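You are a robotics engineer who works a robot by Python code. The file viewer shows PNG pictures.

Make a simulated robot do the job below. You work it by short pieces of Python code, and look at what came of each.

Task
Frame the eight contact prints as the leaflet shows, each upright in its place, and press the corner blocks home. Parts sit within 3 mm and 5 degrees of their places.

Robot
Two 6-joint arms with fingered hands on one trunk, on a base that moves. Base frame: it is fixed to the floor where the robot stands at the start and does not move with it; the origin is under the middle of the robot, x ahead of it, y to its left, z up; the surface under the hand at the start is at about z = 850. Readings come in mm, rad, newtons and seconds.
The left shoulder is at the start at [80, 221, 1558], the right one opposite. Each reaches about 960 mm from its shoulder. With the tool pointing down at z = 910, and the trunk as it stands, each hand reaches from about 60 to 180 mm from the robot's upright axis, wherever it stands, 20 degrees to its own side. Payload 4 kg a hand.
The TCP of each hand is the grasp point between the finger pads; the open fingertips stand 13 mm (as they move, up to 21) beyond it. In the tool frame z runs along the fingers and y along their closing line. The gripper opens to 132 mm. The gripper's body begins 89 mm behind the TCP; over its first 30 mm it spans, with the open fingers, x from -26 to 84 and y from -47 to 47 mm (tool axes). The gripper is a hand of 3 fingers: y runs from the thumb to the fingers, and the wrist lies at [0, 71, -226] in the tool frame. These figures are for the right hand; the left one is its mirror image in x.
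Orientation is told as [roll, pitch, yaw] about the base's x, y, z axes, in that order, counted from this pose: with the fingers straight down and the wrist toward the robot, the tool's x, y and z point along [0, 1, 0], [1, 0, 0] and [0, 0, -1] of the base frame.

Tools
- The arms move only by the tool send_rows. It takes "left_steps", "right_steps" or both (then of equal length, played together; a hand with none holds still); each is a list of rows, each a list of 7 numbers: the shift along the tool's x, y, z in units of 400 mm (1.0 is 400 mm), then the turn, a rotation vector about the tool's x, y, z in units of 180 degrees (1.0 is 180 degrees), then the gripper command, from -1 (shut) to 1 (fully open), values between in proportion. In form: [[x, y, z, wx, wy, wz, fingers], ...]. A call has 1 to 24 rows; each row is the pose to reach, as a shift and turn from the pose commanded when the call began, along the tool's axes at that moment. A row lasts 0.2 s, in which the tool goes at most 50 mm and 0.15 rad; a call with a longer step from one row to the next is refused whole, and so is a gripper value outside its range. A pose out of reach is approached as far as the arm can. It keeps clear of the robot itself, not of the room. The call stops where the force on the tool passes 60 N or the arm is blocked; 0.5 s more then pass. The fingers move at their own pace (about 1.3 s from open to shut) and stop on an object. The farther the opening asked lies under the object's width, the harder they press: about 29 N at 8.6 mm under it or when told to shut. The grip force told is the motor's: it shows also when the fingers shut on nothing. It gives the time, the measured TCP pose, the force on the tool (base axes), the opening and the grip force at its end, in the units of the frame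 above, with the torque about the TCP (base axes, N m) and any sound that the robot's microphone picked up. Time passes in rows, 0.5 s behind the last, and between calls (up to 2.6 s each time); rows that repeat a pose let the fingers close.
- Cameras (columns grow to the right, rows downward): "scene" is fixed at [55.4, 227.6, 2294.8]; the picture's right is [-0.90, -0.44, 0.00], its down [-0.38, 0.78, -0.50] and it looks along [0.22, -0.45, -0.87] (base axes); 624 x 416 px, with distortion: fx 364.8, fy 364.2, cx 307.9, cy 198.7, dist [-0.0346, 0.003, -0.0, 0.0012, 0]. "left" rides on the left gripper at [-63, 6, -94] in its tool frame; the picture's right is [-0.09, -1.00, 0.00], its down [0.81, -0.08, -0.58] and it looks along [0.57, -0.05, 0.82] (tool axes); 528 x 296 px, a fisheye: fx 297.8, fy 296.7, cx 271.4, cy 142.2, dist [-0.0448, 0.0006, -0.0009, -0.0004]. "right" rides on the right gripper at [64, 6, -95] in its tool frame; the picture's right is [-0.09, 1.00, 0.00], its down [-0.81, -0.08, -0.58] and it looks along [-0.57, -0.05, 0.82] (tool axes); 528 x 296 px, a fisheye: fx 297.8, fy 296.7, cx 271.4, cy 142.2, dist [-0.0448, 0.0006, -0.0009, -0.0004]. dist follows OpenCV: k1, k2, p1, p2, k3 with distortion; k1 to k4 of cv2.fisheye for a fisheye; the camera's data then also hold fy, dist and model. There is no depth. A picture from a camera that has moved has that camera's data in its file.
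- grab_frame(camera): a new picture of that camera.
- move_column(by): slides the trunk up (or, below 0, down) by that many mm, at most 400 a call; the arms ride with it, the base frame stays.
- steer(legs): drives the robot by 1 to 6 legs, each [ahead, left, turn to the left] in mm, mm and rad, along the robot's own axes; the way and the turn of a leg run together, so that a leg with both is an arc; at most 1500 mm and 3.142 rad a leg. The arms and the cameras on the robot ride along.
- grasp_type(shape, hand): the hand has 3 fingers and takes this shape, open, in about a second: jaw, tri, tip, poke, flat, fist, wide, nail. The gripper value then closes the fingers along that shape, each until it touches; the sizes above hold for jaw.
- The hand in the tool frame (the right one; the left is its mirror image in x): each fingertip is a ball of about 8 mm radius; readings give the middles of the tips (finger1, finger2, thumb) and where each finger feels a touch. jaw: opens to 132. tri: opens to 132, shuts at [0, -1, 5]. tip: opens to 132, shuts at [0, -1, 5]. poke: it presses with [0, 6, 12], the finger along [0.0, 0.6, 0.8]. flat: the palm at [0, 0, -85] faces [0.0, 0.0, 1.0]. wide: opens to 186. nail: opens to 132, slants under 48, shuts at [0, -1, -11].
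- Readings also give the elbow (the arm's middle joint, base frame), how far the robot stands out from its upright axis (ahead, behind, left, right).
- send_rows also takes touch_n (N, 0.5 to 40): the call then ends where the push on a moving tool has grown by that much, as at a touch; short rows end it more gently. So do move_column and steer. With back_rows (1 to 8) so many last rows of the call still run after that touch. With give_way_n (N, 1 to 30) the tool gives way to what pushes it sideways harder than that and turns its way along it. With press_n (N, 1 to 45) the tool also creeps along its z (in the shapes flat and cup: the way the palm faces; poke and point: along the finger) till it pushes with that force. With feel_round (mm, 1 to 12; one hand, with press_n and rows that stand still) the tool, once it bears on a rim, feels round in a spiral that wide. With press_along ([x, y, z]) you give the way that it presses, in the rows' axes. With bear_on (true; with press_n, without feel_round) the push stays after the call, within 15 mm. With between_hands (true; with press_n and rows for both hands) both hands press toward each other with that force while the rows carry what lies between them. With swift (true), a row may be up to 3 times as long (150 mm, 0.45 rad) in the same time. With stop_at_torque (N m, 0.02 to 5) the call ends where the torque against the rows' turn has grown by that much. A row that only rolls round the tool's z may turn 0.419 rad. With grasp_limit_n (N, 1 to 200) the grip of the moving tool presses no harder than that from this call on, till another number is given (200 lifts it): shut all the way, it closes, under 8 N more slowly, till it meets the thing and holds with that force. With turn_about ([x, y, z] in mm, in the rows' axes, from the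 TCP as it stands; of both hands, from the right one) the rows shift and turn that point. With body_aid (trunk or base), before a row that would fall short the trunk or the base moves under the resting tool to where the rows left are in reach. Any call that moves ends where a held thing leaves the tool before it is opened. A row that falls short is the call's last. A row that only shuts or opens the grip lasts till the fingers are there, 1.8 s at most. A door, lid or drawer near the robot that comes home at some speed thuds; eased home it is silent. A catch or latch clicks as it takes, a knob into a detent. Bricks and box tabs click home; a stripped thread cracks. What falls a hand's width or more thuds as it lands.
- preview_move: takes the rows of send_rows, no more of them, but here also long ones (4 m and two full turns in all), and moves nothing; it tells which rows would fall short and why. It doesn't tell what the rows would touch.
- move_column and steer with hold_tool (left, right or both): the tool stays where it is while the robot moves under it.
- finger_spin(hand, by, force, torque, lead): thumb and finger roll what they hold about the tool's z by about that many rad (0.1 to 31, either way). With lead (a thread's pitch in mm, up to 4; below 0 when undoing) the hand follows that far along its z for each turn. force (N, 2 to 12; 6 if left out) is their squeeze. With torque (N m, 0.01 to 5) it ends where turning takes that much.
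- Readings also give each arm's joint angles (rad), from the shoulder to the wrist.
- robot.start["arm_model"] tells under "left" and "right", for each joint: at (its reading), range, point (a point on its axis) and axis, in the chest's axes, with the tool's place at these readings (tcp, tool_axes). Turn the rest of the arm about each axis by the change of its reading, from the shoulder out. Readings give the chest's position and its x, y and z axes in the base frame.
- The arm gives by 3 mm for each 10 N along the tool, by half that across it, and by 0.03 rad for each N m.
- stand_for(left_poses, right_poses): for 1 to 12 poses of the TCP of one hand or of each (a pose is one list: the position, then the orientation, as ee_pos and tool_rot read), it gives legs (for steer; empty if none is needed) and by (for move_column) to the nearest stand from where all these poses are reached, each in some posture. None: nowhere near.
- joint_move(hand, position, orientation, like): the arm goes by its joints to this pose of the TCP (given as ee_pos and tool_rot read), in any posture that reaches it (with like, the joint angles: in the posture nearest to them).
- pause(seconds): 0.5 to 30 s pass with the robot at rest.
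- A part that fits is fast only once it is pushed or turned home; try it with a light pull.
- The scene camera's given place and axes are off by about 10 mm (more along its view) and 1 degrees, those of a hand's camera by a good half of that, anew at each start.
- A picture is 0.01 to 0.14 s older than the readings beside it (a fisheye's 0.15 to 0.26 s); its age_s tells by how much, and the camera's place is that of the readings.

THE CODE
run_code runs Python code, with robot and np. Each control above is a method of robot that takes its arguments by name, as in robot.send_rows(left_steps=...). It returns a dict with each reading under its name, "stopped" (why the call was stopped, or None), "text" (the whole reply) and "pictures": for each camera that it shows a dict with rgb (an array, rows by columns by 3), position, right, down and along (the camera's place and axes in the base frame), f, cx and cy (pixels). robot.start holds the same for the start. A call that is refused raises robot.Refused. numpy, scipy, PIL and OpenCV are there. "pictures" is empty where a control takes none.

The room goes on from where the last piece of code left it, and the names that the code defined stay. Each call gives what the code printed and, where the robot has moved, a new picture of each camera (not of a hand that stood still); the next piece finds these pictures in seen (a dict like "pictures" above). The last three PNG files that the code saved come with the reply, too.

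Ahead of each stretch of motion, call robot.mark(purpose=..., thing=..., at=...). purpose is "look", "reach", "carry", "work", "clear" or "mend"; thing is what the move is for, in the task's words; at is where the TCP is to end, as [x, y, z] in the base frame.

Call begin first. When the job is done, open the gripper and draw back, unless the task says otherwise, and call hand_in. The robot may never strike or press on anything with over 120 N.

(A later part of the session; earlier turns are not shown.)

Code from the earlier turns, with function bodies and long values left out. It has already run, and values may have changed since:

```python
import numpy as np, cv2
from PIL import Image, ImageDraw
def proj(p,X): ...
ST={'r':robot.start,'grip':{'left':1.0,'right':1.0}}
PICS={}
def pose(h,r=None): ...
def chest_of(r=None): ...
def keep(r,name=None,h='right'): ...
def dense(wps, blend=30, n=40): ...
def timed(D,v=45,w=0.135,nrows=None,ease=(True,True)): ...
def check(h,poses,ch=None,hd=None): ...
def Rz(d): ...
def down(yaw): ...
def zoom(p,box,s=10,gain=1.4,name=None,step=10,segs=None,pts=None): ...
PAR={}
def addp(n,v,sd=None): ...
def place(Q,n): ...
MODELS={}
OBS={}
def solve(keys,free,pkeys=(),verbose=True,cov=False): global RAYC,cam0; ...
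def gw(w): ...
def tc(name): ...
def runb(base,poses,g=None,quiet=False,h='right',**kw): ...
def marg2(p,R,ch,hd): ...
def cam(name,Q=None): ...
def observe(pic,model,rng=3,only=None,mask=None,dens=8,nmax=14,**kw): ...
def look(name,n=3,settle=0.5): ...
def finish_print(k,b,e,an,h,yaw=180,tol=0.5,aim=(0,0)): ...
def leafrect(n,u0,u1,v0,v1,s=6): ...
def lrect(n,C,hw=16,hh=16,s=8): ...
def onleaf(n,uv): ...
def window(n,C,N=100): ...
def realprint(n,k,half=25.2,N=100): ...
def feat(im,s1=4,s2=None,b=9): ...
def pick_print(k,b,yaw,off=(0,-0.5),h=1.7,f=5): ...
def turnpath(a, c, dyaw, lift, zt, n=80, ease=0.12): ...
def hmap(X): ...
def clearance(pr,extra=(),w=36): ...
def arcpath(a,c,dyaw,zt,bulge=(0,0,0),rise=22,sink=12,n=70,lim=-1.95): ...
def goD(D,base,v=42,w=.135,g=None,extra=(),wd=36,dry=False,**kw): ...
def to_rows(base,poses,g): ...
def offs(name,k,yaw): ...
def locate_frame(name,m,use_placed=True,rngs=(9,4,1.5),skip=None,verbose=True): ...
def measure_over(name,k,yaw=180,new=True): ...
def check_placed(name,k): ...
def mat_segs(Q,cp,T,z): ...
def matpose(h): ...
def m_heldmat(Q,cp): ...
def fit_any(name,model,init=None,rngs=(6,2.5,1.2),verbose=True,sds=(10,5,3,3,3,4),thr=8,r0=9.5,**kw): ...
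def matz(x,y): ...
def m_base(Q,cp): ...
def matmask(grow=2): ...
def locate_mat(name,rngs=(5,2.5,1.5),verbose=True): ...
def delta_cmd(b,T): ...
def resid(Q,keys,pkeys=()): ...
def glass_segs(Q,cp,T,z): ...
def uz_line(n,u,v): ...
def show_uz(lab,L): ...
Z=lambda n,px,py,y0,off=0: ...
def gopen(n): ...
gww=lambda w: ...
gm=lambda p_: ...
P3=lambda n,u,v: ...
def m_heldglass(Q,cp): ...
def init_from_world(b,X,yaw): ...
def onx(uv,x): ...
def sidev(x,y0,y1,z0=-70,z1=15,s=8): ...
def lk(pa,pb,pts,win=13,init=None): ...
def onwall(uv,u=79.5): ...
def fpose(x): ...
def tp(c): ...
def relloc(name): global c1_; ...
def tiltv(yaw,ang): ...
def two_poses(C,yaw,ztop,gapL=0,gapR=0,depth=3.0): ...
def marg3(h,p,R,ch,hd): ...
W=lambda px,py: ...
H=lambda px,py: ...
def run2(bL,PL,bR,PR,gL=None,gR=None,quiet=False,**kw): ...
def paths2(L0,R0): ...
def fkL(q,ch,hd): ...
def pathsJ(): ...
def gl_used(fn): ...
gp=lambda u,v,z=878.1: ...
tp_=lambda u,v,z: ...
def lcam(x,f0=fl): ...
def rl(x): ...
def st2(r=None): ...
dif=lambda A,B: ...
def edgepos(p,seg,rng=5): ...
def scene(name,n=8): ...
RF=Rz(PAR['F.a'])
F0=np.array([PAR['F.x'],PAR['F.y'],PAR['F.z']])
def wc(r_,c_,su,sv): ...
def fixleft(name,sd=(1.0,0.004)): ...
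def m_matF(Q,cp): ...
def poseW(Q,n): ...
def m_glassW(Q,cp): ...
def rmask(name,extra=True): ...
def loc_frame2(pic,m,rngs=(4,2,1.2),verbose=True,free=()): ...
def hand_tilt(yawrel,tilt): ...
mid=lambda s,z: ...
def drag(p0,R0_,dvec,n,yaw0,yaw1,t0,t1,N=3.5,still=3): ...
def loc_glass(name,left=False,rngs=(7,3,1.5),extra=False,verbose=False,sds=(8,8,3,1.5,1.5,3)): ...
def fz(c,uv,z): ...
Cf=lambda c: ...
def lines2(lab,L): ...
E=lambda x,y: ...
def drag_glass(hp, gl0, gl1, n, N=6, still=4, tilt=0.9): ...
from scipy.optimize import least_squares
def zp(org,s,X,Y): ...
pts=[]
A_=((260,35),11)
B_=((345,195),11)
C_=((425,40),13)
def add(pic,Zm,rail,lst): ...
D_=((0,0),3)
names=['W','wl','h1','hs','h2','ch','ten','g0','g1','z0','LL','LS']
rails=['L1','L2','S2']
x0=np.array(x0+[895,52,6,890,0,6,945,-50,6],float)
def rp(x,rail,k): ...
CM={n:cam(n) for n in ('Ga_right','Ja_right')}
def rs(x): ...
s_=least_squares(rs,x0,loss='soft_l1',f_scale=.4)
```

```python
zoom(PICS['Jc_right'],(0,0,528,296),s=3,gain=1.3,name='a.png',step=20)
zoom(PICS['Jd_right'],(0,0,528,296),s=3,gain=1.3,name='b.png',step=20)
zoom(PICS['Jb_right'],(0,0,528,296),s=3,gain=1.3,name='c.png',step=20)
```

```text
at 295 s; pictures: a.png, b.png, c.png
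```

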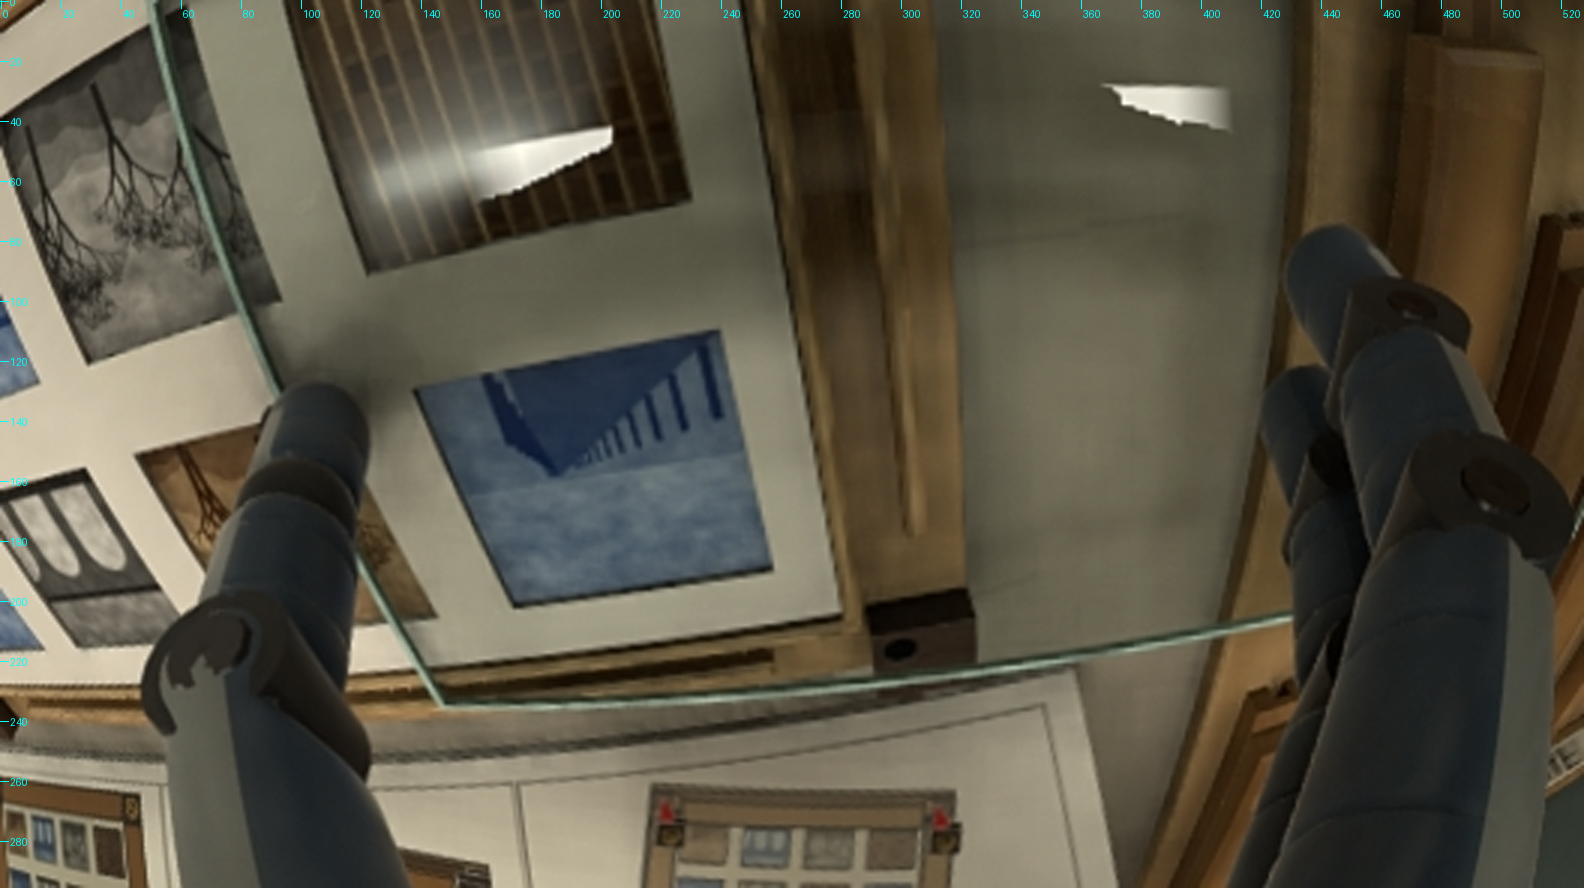

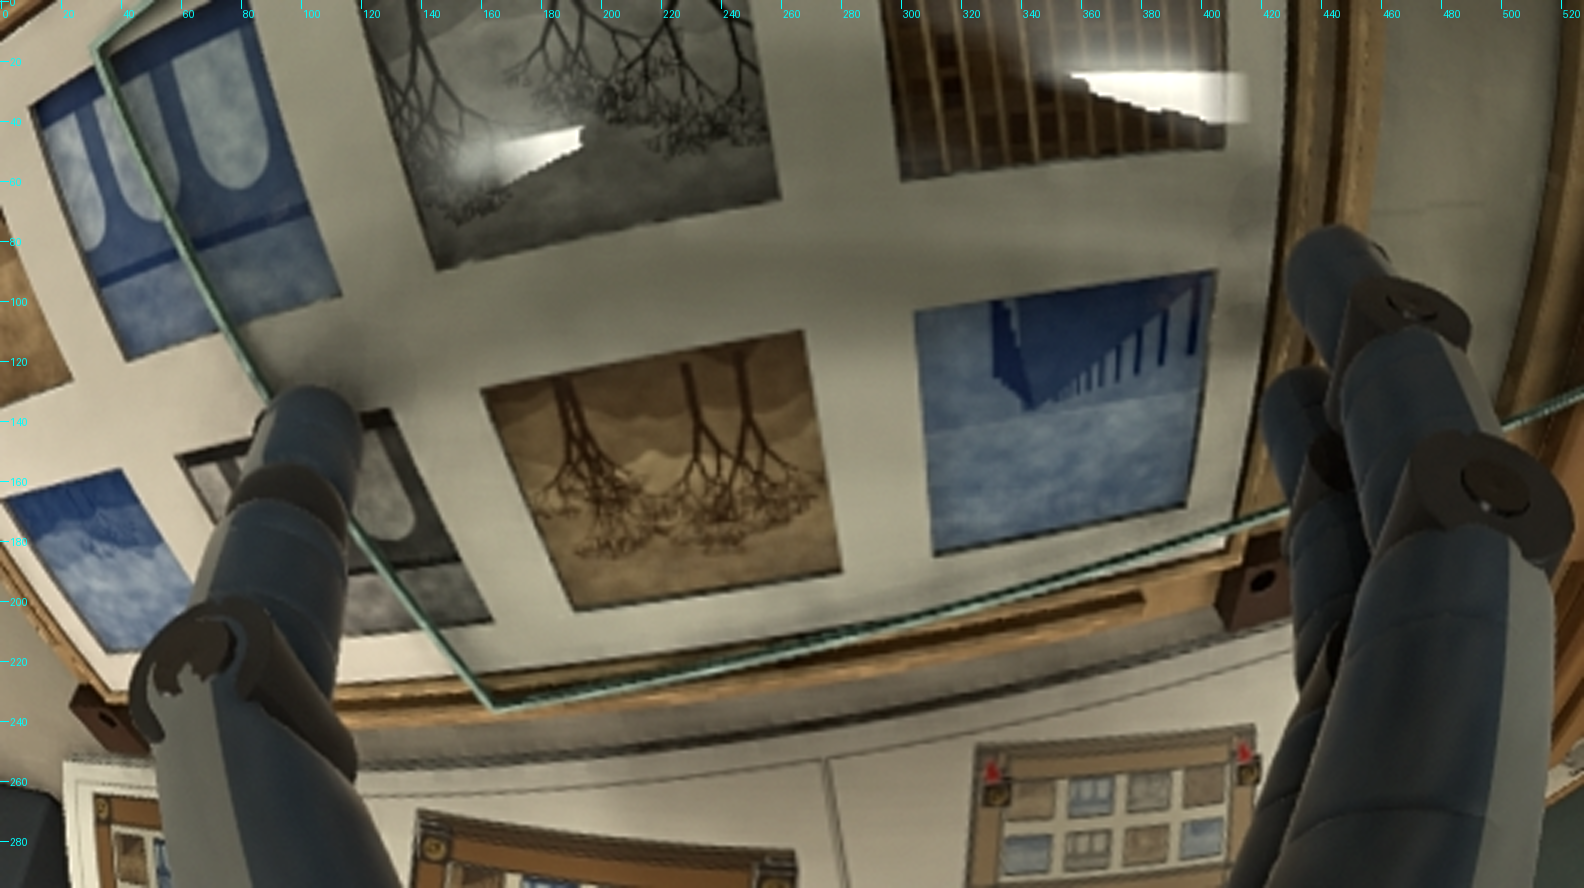

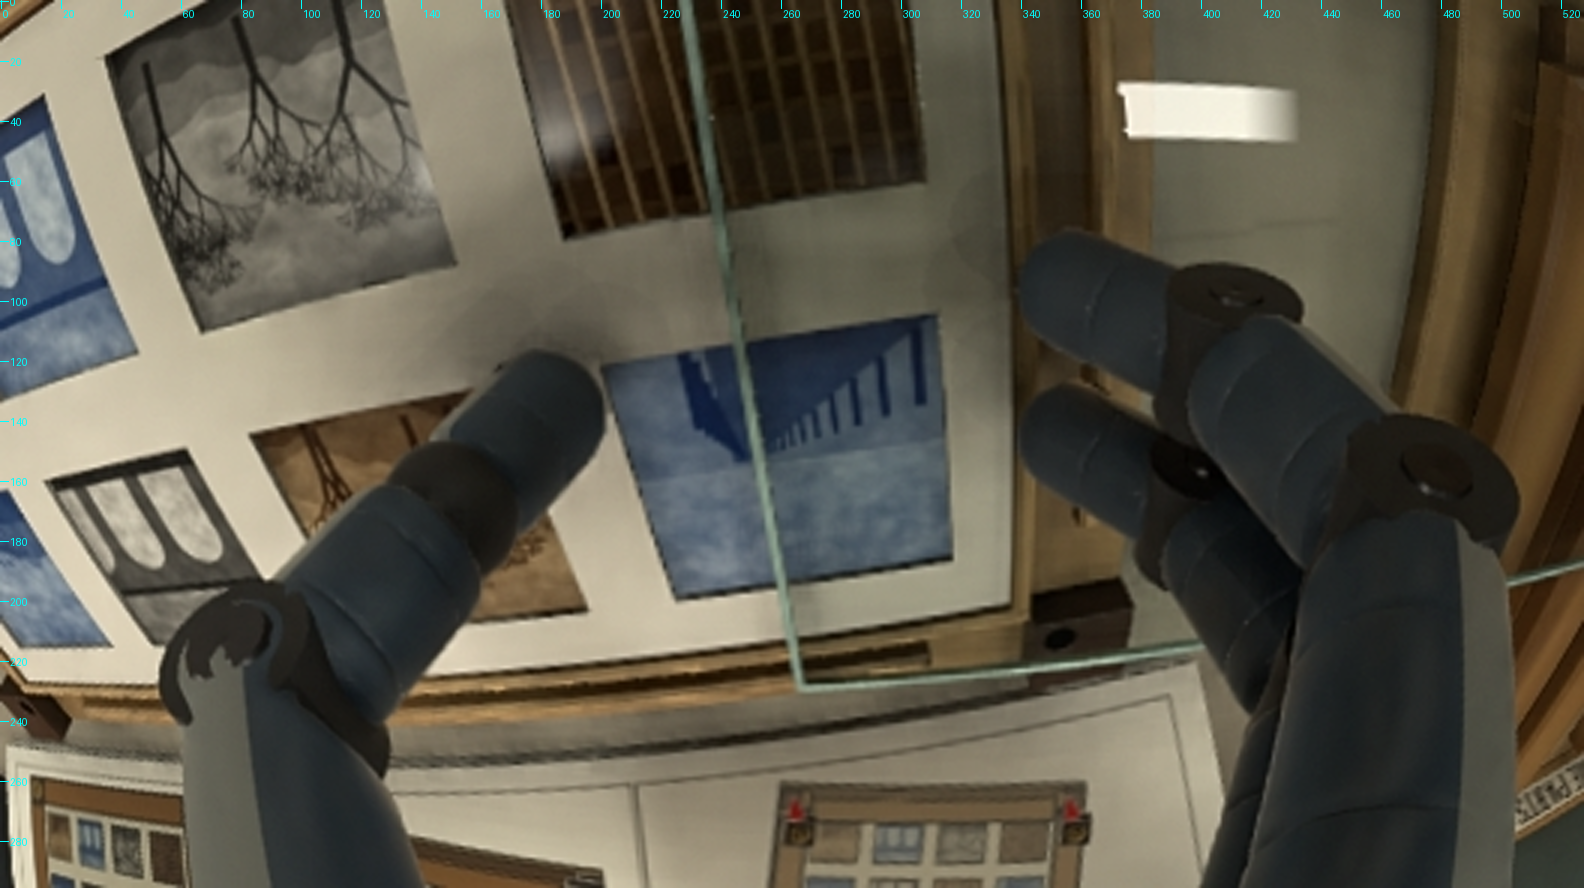

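```python
from scipy.ndimage import map_coordinates
def prof(name,us,vs,z=0,ch=0):
    c=cam(name); im=c['rgb'][...,ch].astype(float); out=[]
    for u in us:
        X=F0+(RF@np.array([np.full_like(vs,u),vs,np.full_like(vs,z)])).T; uv=proj(c,X)
        out.append(map_coordinates(im,[uv[:,1],uv[:,0]],order=3,mode='nearest'))
    return np.array(out)
vs=np.arange(128,168,.1); rows=[]
for n,us in (('Jc_right',np.arange(10,50,1.)),('Jb_right',np.arange(-35,-15,1.)),('Jd_right',np.arange(-35,-5,1.)),('Ga_right',np.arange(-30,40,1.)),('Ja_right',np.arange(0,50,1.))):
    c=cam(n); cf=RF.T@(c['position']-F0); pr_=prof(n,us,vs).mean(0); d=np.gradient(pr_,.1)
    pk_=[(round(vs[i],1),int(d[i])) for i in range(5,len(vs)-5) if abs(d[i])>=abs(d[i-5:i+6]).max() and abs(d[i])>4]
    print(n,cf.round(1),'slope %.2f'%((150-cf[1])/cf[2]),[(float(a),b) for a,b in pk_])
    rows.append(pr_)
im=np.full((5*160,len(vs)*3,3),255,np.uint8)
for i,pr_ in enumerate(rows):
    p_=np.c_[np.arange(len(vs))*3,i*160+158-pr_*.85].astype(np.int32); cv2.polylines(im,[p_],False,(200,0,0),1)
for v in range(130,168,2): x=int((v-128)*30); cv2.line(im,(x,0),(x,800),(200,200,200)); cv2.putText(im,str(v),(x,12),0,.4,(0,0,0))
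Image.fromarray(im).save('a.png')
```

```text
Jc_right [-51.4 133.8 121.7] slope 0.13 [(134.5, -74), (136.4, 17), (137.6, -19), (148.4, -18), (149.3, 16), (150.4, 25), (152.4, -8), (157.3, 5), (160.0, -19)]
Jb_right [-51.7 105.1 118.8] slope 0.38 [(136.3, -66), (137.2, 56), (138.8, -8), (140.9, -9), (145.5, -5), (148.7, -12), (150.1, 42), (151.7, 16), (153.3, -15), (154.3, 14), (155.4, 35), (159.7, -8)]
Jd_right [-52.2  57.6 119. ] slope 0.78 [(139.1, -88), (141.6, 48), (143.5, 8), (145.2, -18), (149.5, -25), (152.5, 41), (154.5, 16), (156.1, -9)]
Ga_right [-36.4 282.  157. ] slope -0.84 [(131.8, -35), (134.5, -4), (137.8, -4), (139.4, 35), (146.3, 27), (148.0, -21), (150.2, -41), (153.3, 45), (155.7, 5), (159.6, 4), (161.4, -40)]
Ja_right [-55.  159.9 158.4] slope -0.06 [(133.2, -55), (134.5, 25), (135.9, -23), (137.2, -22), (138.5, 17), (149.2, 26), (151.2, -17), (152.8, 7), (158.2, 4), (159.8, -27)]
at 295 s; pictures: a.png
```

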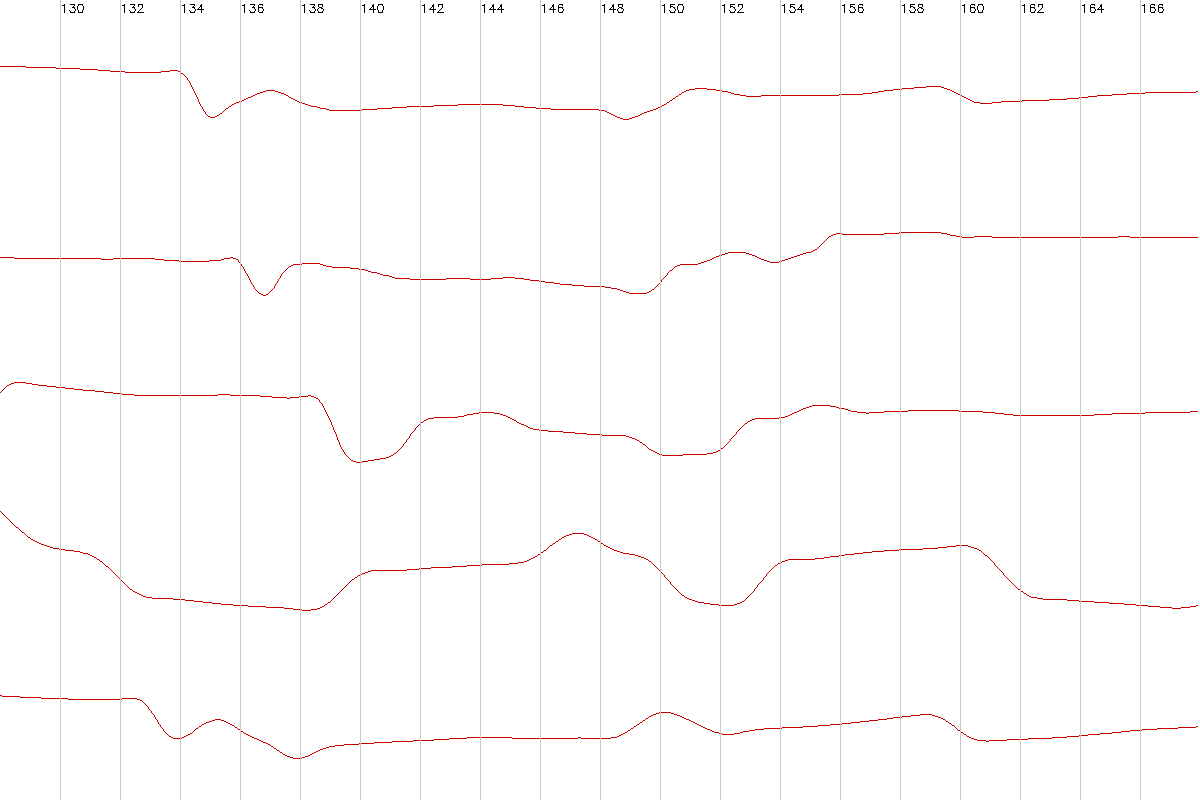

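```python
for k,v,sd in (('T.u',89.6,1),('T.v',150.4,1),('T.w',1.9,.5),('T.s',3.7,1)): addp(k,v,sd)
RAILS_IN=[]
def m_tong(Q,cp):
    T=place(Q,'F'); z=Q['F.z']; o={}; tw=Q['T.w']
    for tag,ax,s in (('far',0,1),('near',0,-1),('left',1,1),('right',1,-1)):
        if tag in RAILS_IN: continue
        c0=s*(Q['T.u'] if ax==0 else Q['T.v']); L=117 if ax==0 else 56
        for side in (1,-1):
            e=c0+side*tw; N=Rz(Q['F.a'])@(np.array([side,0,0.]) if ax==0 else np.array([0,side,0.]))
            P_=(lambda l,zz:T(e,l,zz)) if ax==0 else (lambda l,zz:T(l,e,zz))
            sl=(cp-P_(0,z))@N/(cp[2]-z)
            if sl<0.42: continue
            if not(side*s<0 and sl>1.0): o['%s%db'%(tag,side)]=(P_(-L,z),P_(L,z),N,1,(1,0,0))
            if not(side*s<0 and sl>1.7): o['%s%ds'%(tag,side)]=(P_(-L,z+Q['T.s']),P_(L,z+Q['T.s']),N,-1,(1,0,0))
    return o
MODELS['tong']=m_tong
keys=[]
plist=['Jb','Jc','Jd','Ka','Ja','Mr']
import copy
PAR_bak=copy.deepcopy(PAR)
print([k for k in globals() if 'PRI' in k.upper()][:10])
for n in plist:
    pic=n+'_right'; m=rmask(n,n in('Ja',))
    for rng in (1.5,):
        print(n,observe(pic,'matF',rng,mask=m,thr=8,dens=5,trim=.08),observe(pic,'post',rng+.5,mask=m,thr=8,dens=3),observe(pic,'base',rng+1,mask=m,thr=6,dens=6,nmax=50,only=lambda s:s.startswith('b')),observe(pic,'tong',2.5,mask=m,thr=6,dens=5,nmax=50,trim=.02))
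    keys+=[(pic,x) for x in('matF','post','base','tong')]
for k in ('MF.z','MF.u','MF.v','MF.a','R.ou','R.ov','F.zp','F.po','F.pi'): addp(k,PAR[k],2 if k!='MF.a' else .5)
solve(keys,[n+'_right.*' for n in plist]+['T.*','MF.*','R.ou','R.ov','F.zp'],verbose=True)
```

```text
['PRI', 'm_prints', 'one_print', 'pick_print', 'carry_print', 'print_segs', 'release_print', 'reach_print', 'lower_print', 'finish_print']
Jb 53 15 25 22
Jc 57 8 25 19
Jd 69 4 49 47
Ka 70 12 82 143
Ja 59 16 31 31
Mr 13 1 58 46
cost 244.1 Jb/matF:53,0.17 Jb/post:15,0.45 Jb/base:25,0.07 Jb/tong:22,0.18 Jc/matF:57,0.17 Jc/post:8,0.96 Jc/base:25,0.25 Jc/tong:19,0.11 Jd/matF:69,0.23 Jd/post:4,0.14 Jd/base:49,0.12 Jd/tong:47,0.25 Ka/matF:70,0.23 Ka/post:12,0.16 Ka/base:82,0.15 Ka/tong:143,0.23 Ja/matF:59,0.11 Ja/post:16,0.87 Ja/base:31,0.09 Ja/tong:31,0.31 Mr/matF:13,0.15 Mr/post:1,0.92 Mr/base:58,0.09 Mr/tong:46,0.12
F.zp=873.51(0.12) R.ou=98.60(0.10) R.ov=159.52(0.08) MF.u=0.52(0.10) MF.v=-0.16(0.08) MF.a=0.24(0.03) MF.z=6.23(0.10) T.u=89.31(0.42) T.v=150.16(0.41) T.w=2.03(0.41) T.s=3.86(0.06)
at 295 s; pictures: none, as the robot has not moved
```

```python
ch,hd=chest_of(); print(ch,hd,ST['r'].get('base_pos'),[k for k in ST['r'] if 'base' in k or 'chest' in k])
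FW=lambda u,v,z: F0+RF@np.array([u,v,z],float)
base_now=np.array([84.1,-182.3]); off_ch=Rz(-np.degrees(.039))@(np.array(ch)-[84.1,-182.3,0]); print(off_ch)
jobs={'S1':((784,-73,883),96.4),'rs':(FW(0,-145,23),94.4),'L2a':((889,-2,883),96),'L1a':((897,52,883),96.6),'far':(FW(84,0,23),-175.6),'L1b':((897,52,883),-83.4),'L2b':((889,-2,883),-84),'near':(FW(-84,0,23),-175.6),
'S2b':((971,-55,883),-84.3),'ls':(FW(0,145,23),94.4),'S2a':((971,-55,883),95.7),'lsb':(FW(0,145,23),-85.6),
'b1':((615,-26,882),96),'b2':((668,-21,882),96),'h1':(FW(84,145,25),94.4),'h2':(FW(84,-145,25),94.4),'h3':(FW(-84,145,25),94.4),'h4':(FW(-84,-145,25),94.4)}
print('            '+' '.join('%5s'%k for k in jobs))
for bx,by in ((195,109),(205,50),(205,0),(205,-50),(205,-100)):
    for cz in (1300,1370,1431,1480):
        h_=.059; c_=np.array([bx,by,0])+Rz(np.degrees(h_))@[off_ch[0],off_ch[1],0]+[0,0,cz]
        hh=h_ if abs(hd)<1 else np.degrees(h_)
        print('%3d %4d %4d'%(bx,by,cz),' '.join('%5.2f'%marg2(p,down(y),c_,hh) for p,y in jobs.values()))
```

```text
[  89.1 -182.6 1431.9] 0.04531430392787265 None ['chest position', 'chest axes']
[   4.98   -0.49 1431.9 ]
               S1    rs   L2a   L1a   far   L1b   L2b  near   S2b    ls   S2a   lsb    b1    b2    h1    h2    h3    h4
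195  109 1300 -0.02  0.46  0.09  0.11  0.31  0.24  0.16  0.35  0.33  0.05  0.38 -0.22 -0.26 -0.21  0.13  0.57 -0.00  0.41
195  109 1370  0.11  0.61  0.23  0.26  0.37  0.38  0.30  0.49 -1.00  0.19 -1.00 -0.09 -0.12 -0.08  0.26  0.72  0.15  0.57
195  109 1431  0.23  0.76  0.39  0.28  0.43  0.54  0.44  0.57 -1.00  0.31 -1.00  0.03  0.01  0.05  0.39  0.46  0.29  0.71
195  109 1480  0.34  0.83 -1.00 -1.00  0.49 -1.00  0.41  0.63 -1.00  0.42 -1.00  0.14  0.12  0.16  0.50 -1.00  0.39  0.80
205   50 1300 -0.09  0.36  0.05  0.09  0.21  0.30  0.22  0.31  0.37 -0.03  0.34 -0.17 -0.35 -0.29  0.05  0.45 -0.09  0.32
205   50 1370  0.04  0.51  0.20  0.26  0.26  0.44  0.35  0.39 -1.00  0.10 -1.00 -0.04 -0.22 -0.16  0.18  0.59  0.05  0.48
205   50 1431  0.16  0.65  0.37 -1.00  0.31  0.56  0.50  0.46 -1.00  0.23 -1.00  0.08 -0.09 -0.03  0.31  0.74  0.18  0.63
205   50 1480  0.27  0.77 -1.00 -1.00  0.36 -1.00  0.46  0.51 -1.00  0.33 -1.00  0.19  0.02  0.08  0.42  0.55  0.29  0.74
205    0 1300 -0.13  0.29  0.06  0.14  0.13  0.38  0.28  0.21  0.41 -0.09 -1.00 -0.11 -0.41 -0.33  0.00  0.37 -0.17  0.25
205    0 1370 -0.00  0.44  0.22 -1.00  0.17  0.53  0.43  0.28 -1.00  0.04 -1.00  0.02 -0.27 -0.20  0.13  0.51 -0.03  0.41
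205    0 1431  0.13  0.58 -1.00 -1.00  0.20  0.37  0.58  0.33 -1.00  0.16 -1.00  0.15 -0.14 -0.08  0.26  0.65  0.10  0.56
205    0 1480  0.24  0.69 -1.00 -1.00  0.24 -1.00  0.30  0.38 -1.00  0.27 -1.00  0.25 -0.03  0.03  0.37  0.71  0.21  0.67
205  -50 1300 -0.16  0.23  0.09 -1.00  0.04  0.47  0.36  0.11  0.21 -0.15 -1.00 -0.05 -0.44 -0.36 -0.04  0.30 -0.24  0.19
205  -50 1370 -0.03  0.37 -1.00 -1.00  0.07  0.51  0.51  0.15 -1.00 -0.02 -1.00  0.09 -0.31 -0.23  0.09  0.44 -0.10  0.35
205  -50 1431  0.10  0.51 -1.00 -1.00  0.09 -1.00  0.51  0.19 -1.00  0.11 -1.00  0.21 -0.18 -0.10  0.22  0.57  0.03  0.49
205  -50 1480  0.22  0.62 -1.00 -1.00  0.12 -1.00 -1.00  0.23 -1.00  0.21 -1.00  0.32 -0.06  0.01  0.33  0.70  0.13  0.60
205 -100 1300 -0.17  0.16 -1.00 -1.00 -0.05  0.55  0.45 -0.01 -1.00 -0.19 -1.00  0.02 -0.46 -0.38 -0.07  0.24 -0.30  0.12
205 -100 1370 -0.04  0.30 -1.00 -1.00 -0.03 -1.00  0.61  0.01 -1.00 -0.06 -1.00  0.16 -0.33 -0.25  0.06  0.37 -0.16  0.28
205 -100 1431  0.10  0.43 -1.00 -1.00 -0.02 -1.00 -1.00  0.03 -1.00  0.06 -1.00  0.29 -0.19 -0.11  0.19  0.50 -0.04  0.41
205 -100 1480  0.23  0.54 -1.00 -1.00 -0.01 -1.00 -1.00  0.05 -1.00  0.17 -1.00  0.39 -0.08  0.01  0.31  0.62  0.07  0.52
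at 295 s; pictures: none, as the robot has not moved
```

```python
robot.mark(purpose='reach',thing='short rail',at=[784.,-73.,884.])
r=robot.steer(legs=[[126,280,0.0]]); keep(r); print(r['text'][:900])
print(chest_of(),pose('right')[0],pose('left')[0])
pk=look('Kb',settle=0)
zoom(pk,(0,0,528,296),s=3,gain=1.3,name='a.png',step=20)
```

```text
time: 298.3
left_ee_pos: [858.8, 633.2, 998.0]
left_tool_rot: [-0.423, -0.245, 2.147]
left_contact_force: [-0.4, -0.2, 0.5]
left_wrist_torque: [0.03, -0.03, -0.03]
left_gripper_width: 103.8
left_grip_force: 0.1
left_shape: jaw
left_fingertips: [[-11.7, 60.2, 5.6], [12.2, 58.9, 5.9], [0.2, -61.3, 4.0]]
left_joint angles: [0.468, 0.576, 0.0, 1.335, 0.449, -1.522, 1.504]
left_elbow: [475.1, 434.6, 1139.1]
right_ee_pos: [886.8, -96.0, 963.0]
right_tool_rot: [-0.005, -0.014, 1.611]
right_contact_force: [0.3, -0.5, -0.6]
right_wrist_torque: [0.04, 0.01, -0.01]
right_gripper_width: 131.3
right_grip_force: 0.0
right_shape: jaw
right_fingertips: [[12.2, 73.9, 5.2], [-11.8, 73.5, 4.9], [-0.5, -75.5, 3.7]]
right_joint angles: [-0.11, 0.649, 0.0, 1.138, -0.703, -1.805, -1.616]
right_elbow: [541.8, -78.9, 1156.0]
trunk travel left (down, up): [-684.0, 156.0]
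robot x, y, heading: [199.0, 95.2, 0.048]

(array([ 203.3,   95.2, 1431.2]), np.float64(0.04501461577452702)) [886.8 -96.  963. ] [858.8 633.2 998. ]
at 298 s; pictures: scene, right, left, a.png
```

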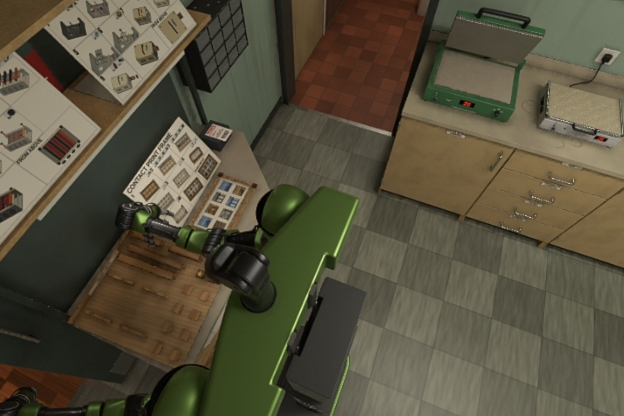

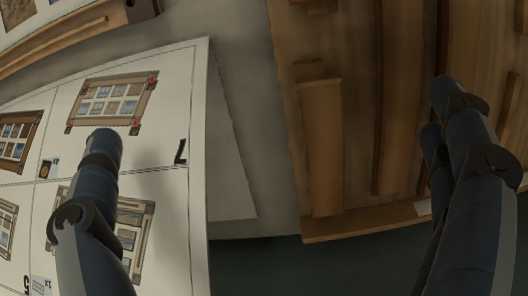

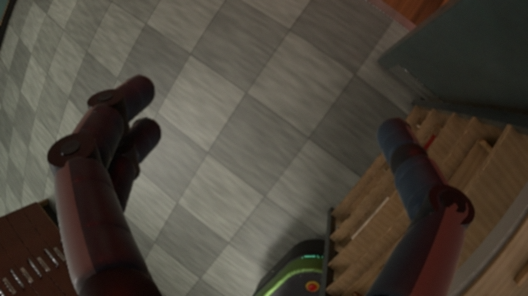

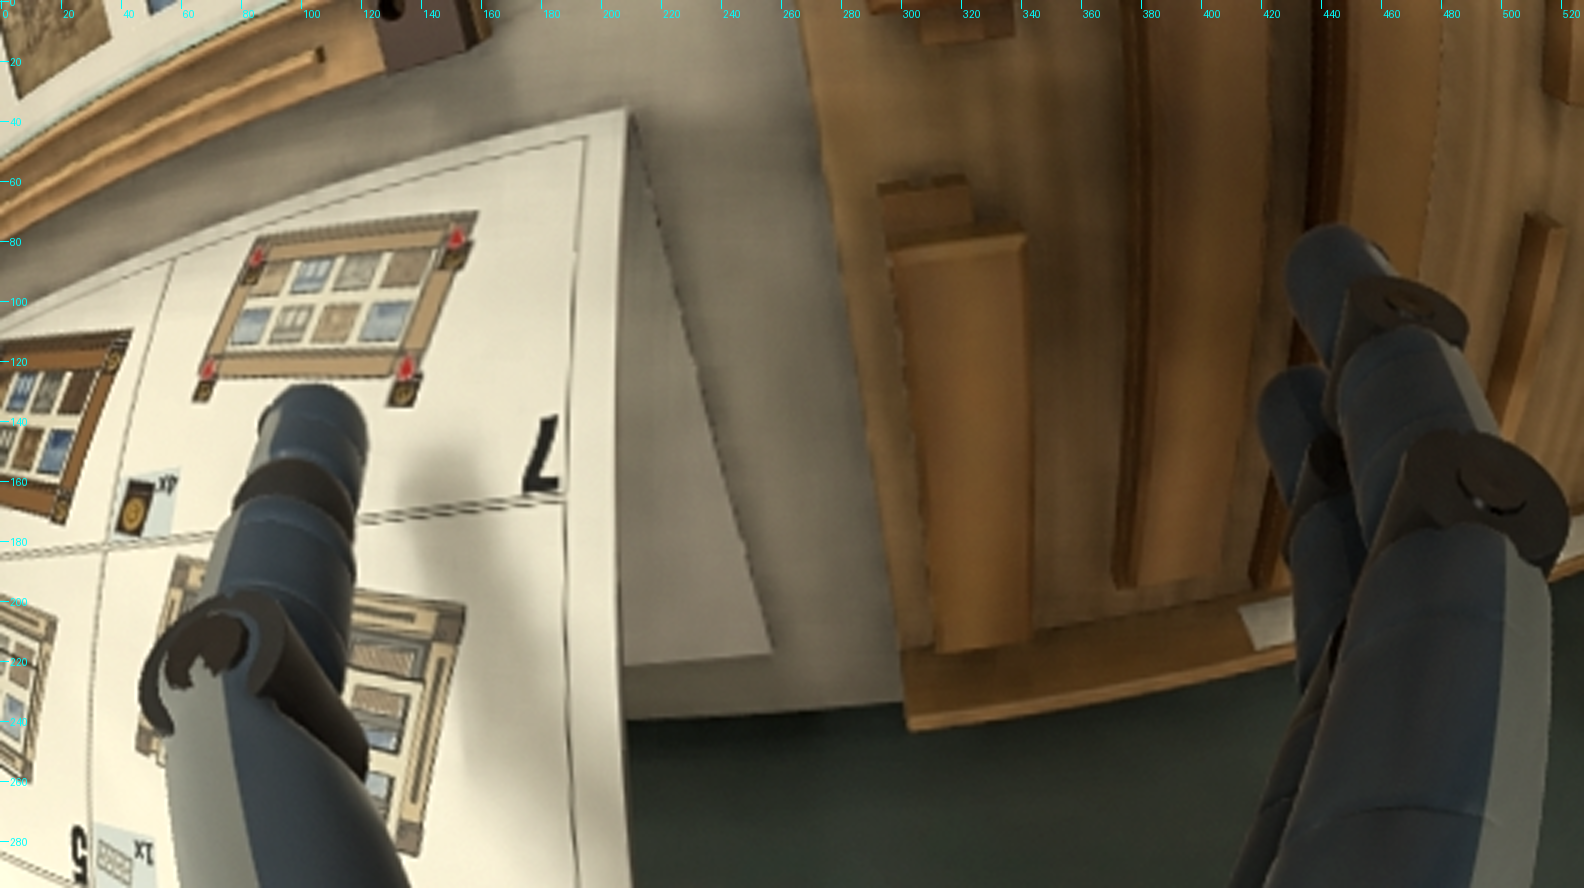

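```python
zoom(pk,(275,0,365,110),s=10,gain=1.9,name='a.png')
zoom(PICS['Jc_right'],(440,0,528,100),s=10,gain=1.9,name='b.png')
zoom(pk,(285,170,450,250),s=9,gain=1.7,name='c.png')
```

```text
at 298 s; pictures: a.png, b.png, c.png
```

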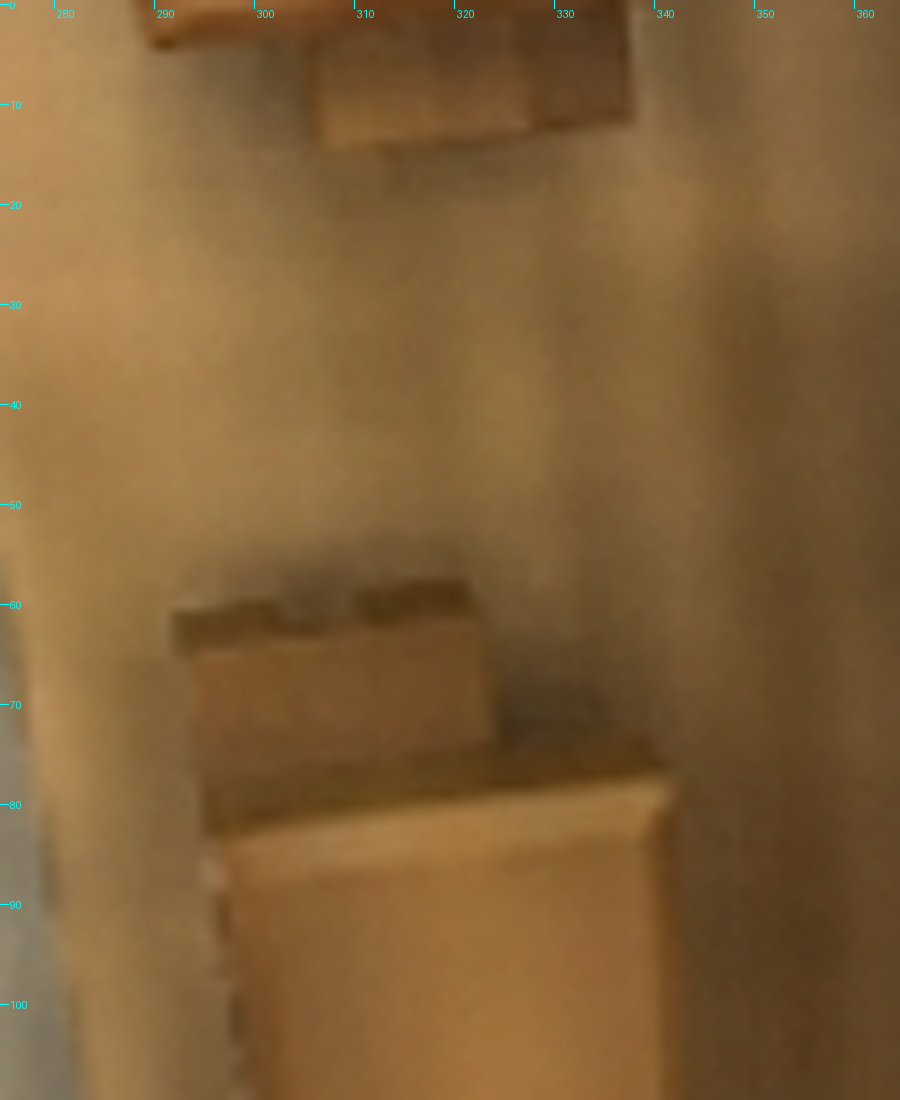

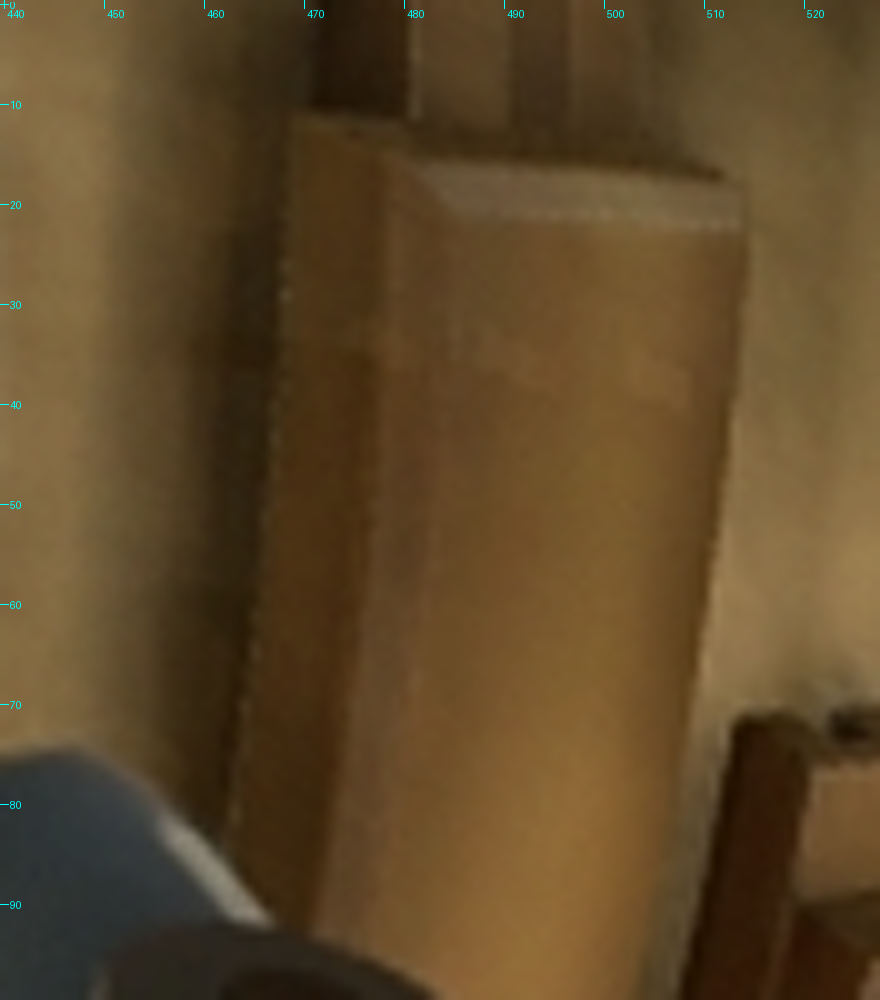

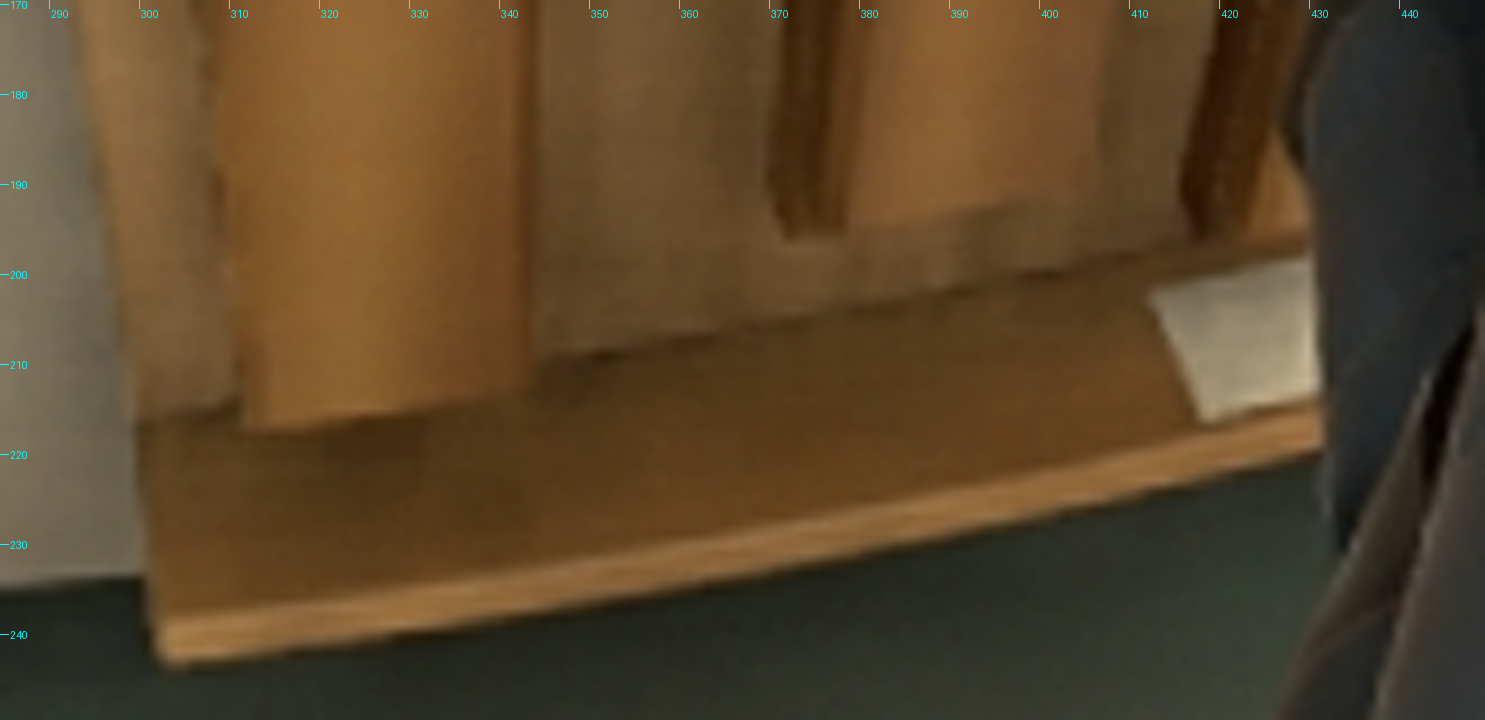

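```python
b=(pose('right')[0],down(92.4))
T=(np.array([748.,-76,935]),down(96.4))
robot.mark(purpose='reach',thing='short rail',at=[784.,-73.,883.])
D=dense([b,(np.array([800.,-84,955]),down(95)),T],30)
pr=timed(D,v=36,w=.12)
print(check('right',pr)[0].min(),len(pr))
r=runb(b,pr,g=np.linspace(1,gw(44),len(pr)+1)[1:]); ST['cmd']=T
pk=look('S1g')
zoom(pk,(0,0,528,296),s=3,gain=1.5,name='a.png',step=20)
k0=list(OBS[('Ka_right','tong')].keys())[0]; print(OBS[('Ka_right','tong')][k0][:3]); print(ST['r']['right_fingertips'])
```

```text
0.07179513114874747 7
t 300.2 stop: None | pos [750.1, -74.7, 936.3] rpy [-0.2 -0.7 96.1] F [-0.5, 0.8, -0.5] T [-0.02, 0.01, 0.02] w 44.1 gf 0.0
    right joints allow a turn about the tool's z of: [0.0, -1.396]
[[213.88 157.48]
 [225.25 156.43]
 [242.66 154.2 ]]
[[12.4, 28.5, 5.1], [-11.7, 30.1, 5.2], [0.3, -30.5, 4.2]]
at 301 s; pictures: scene, right, a.png
```

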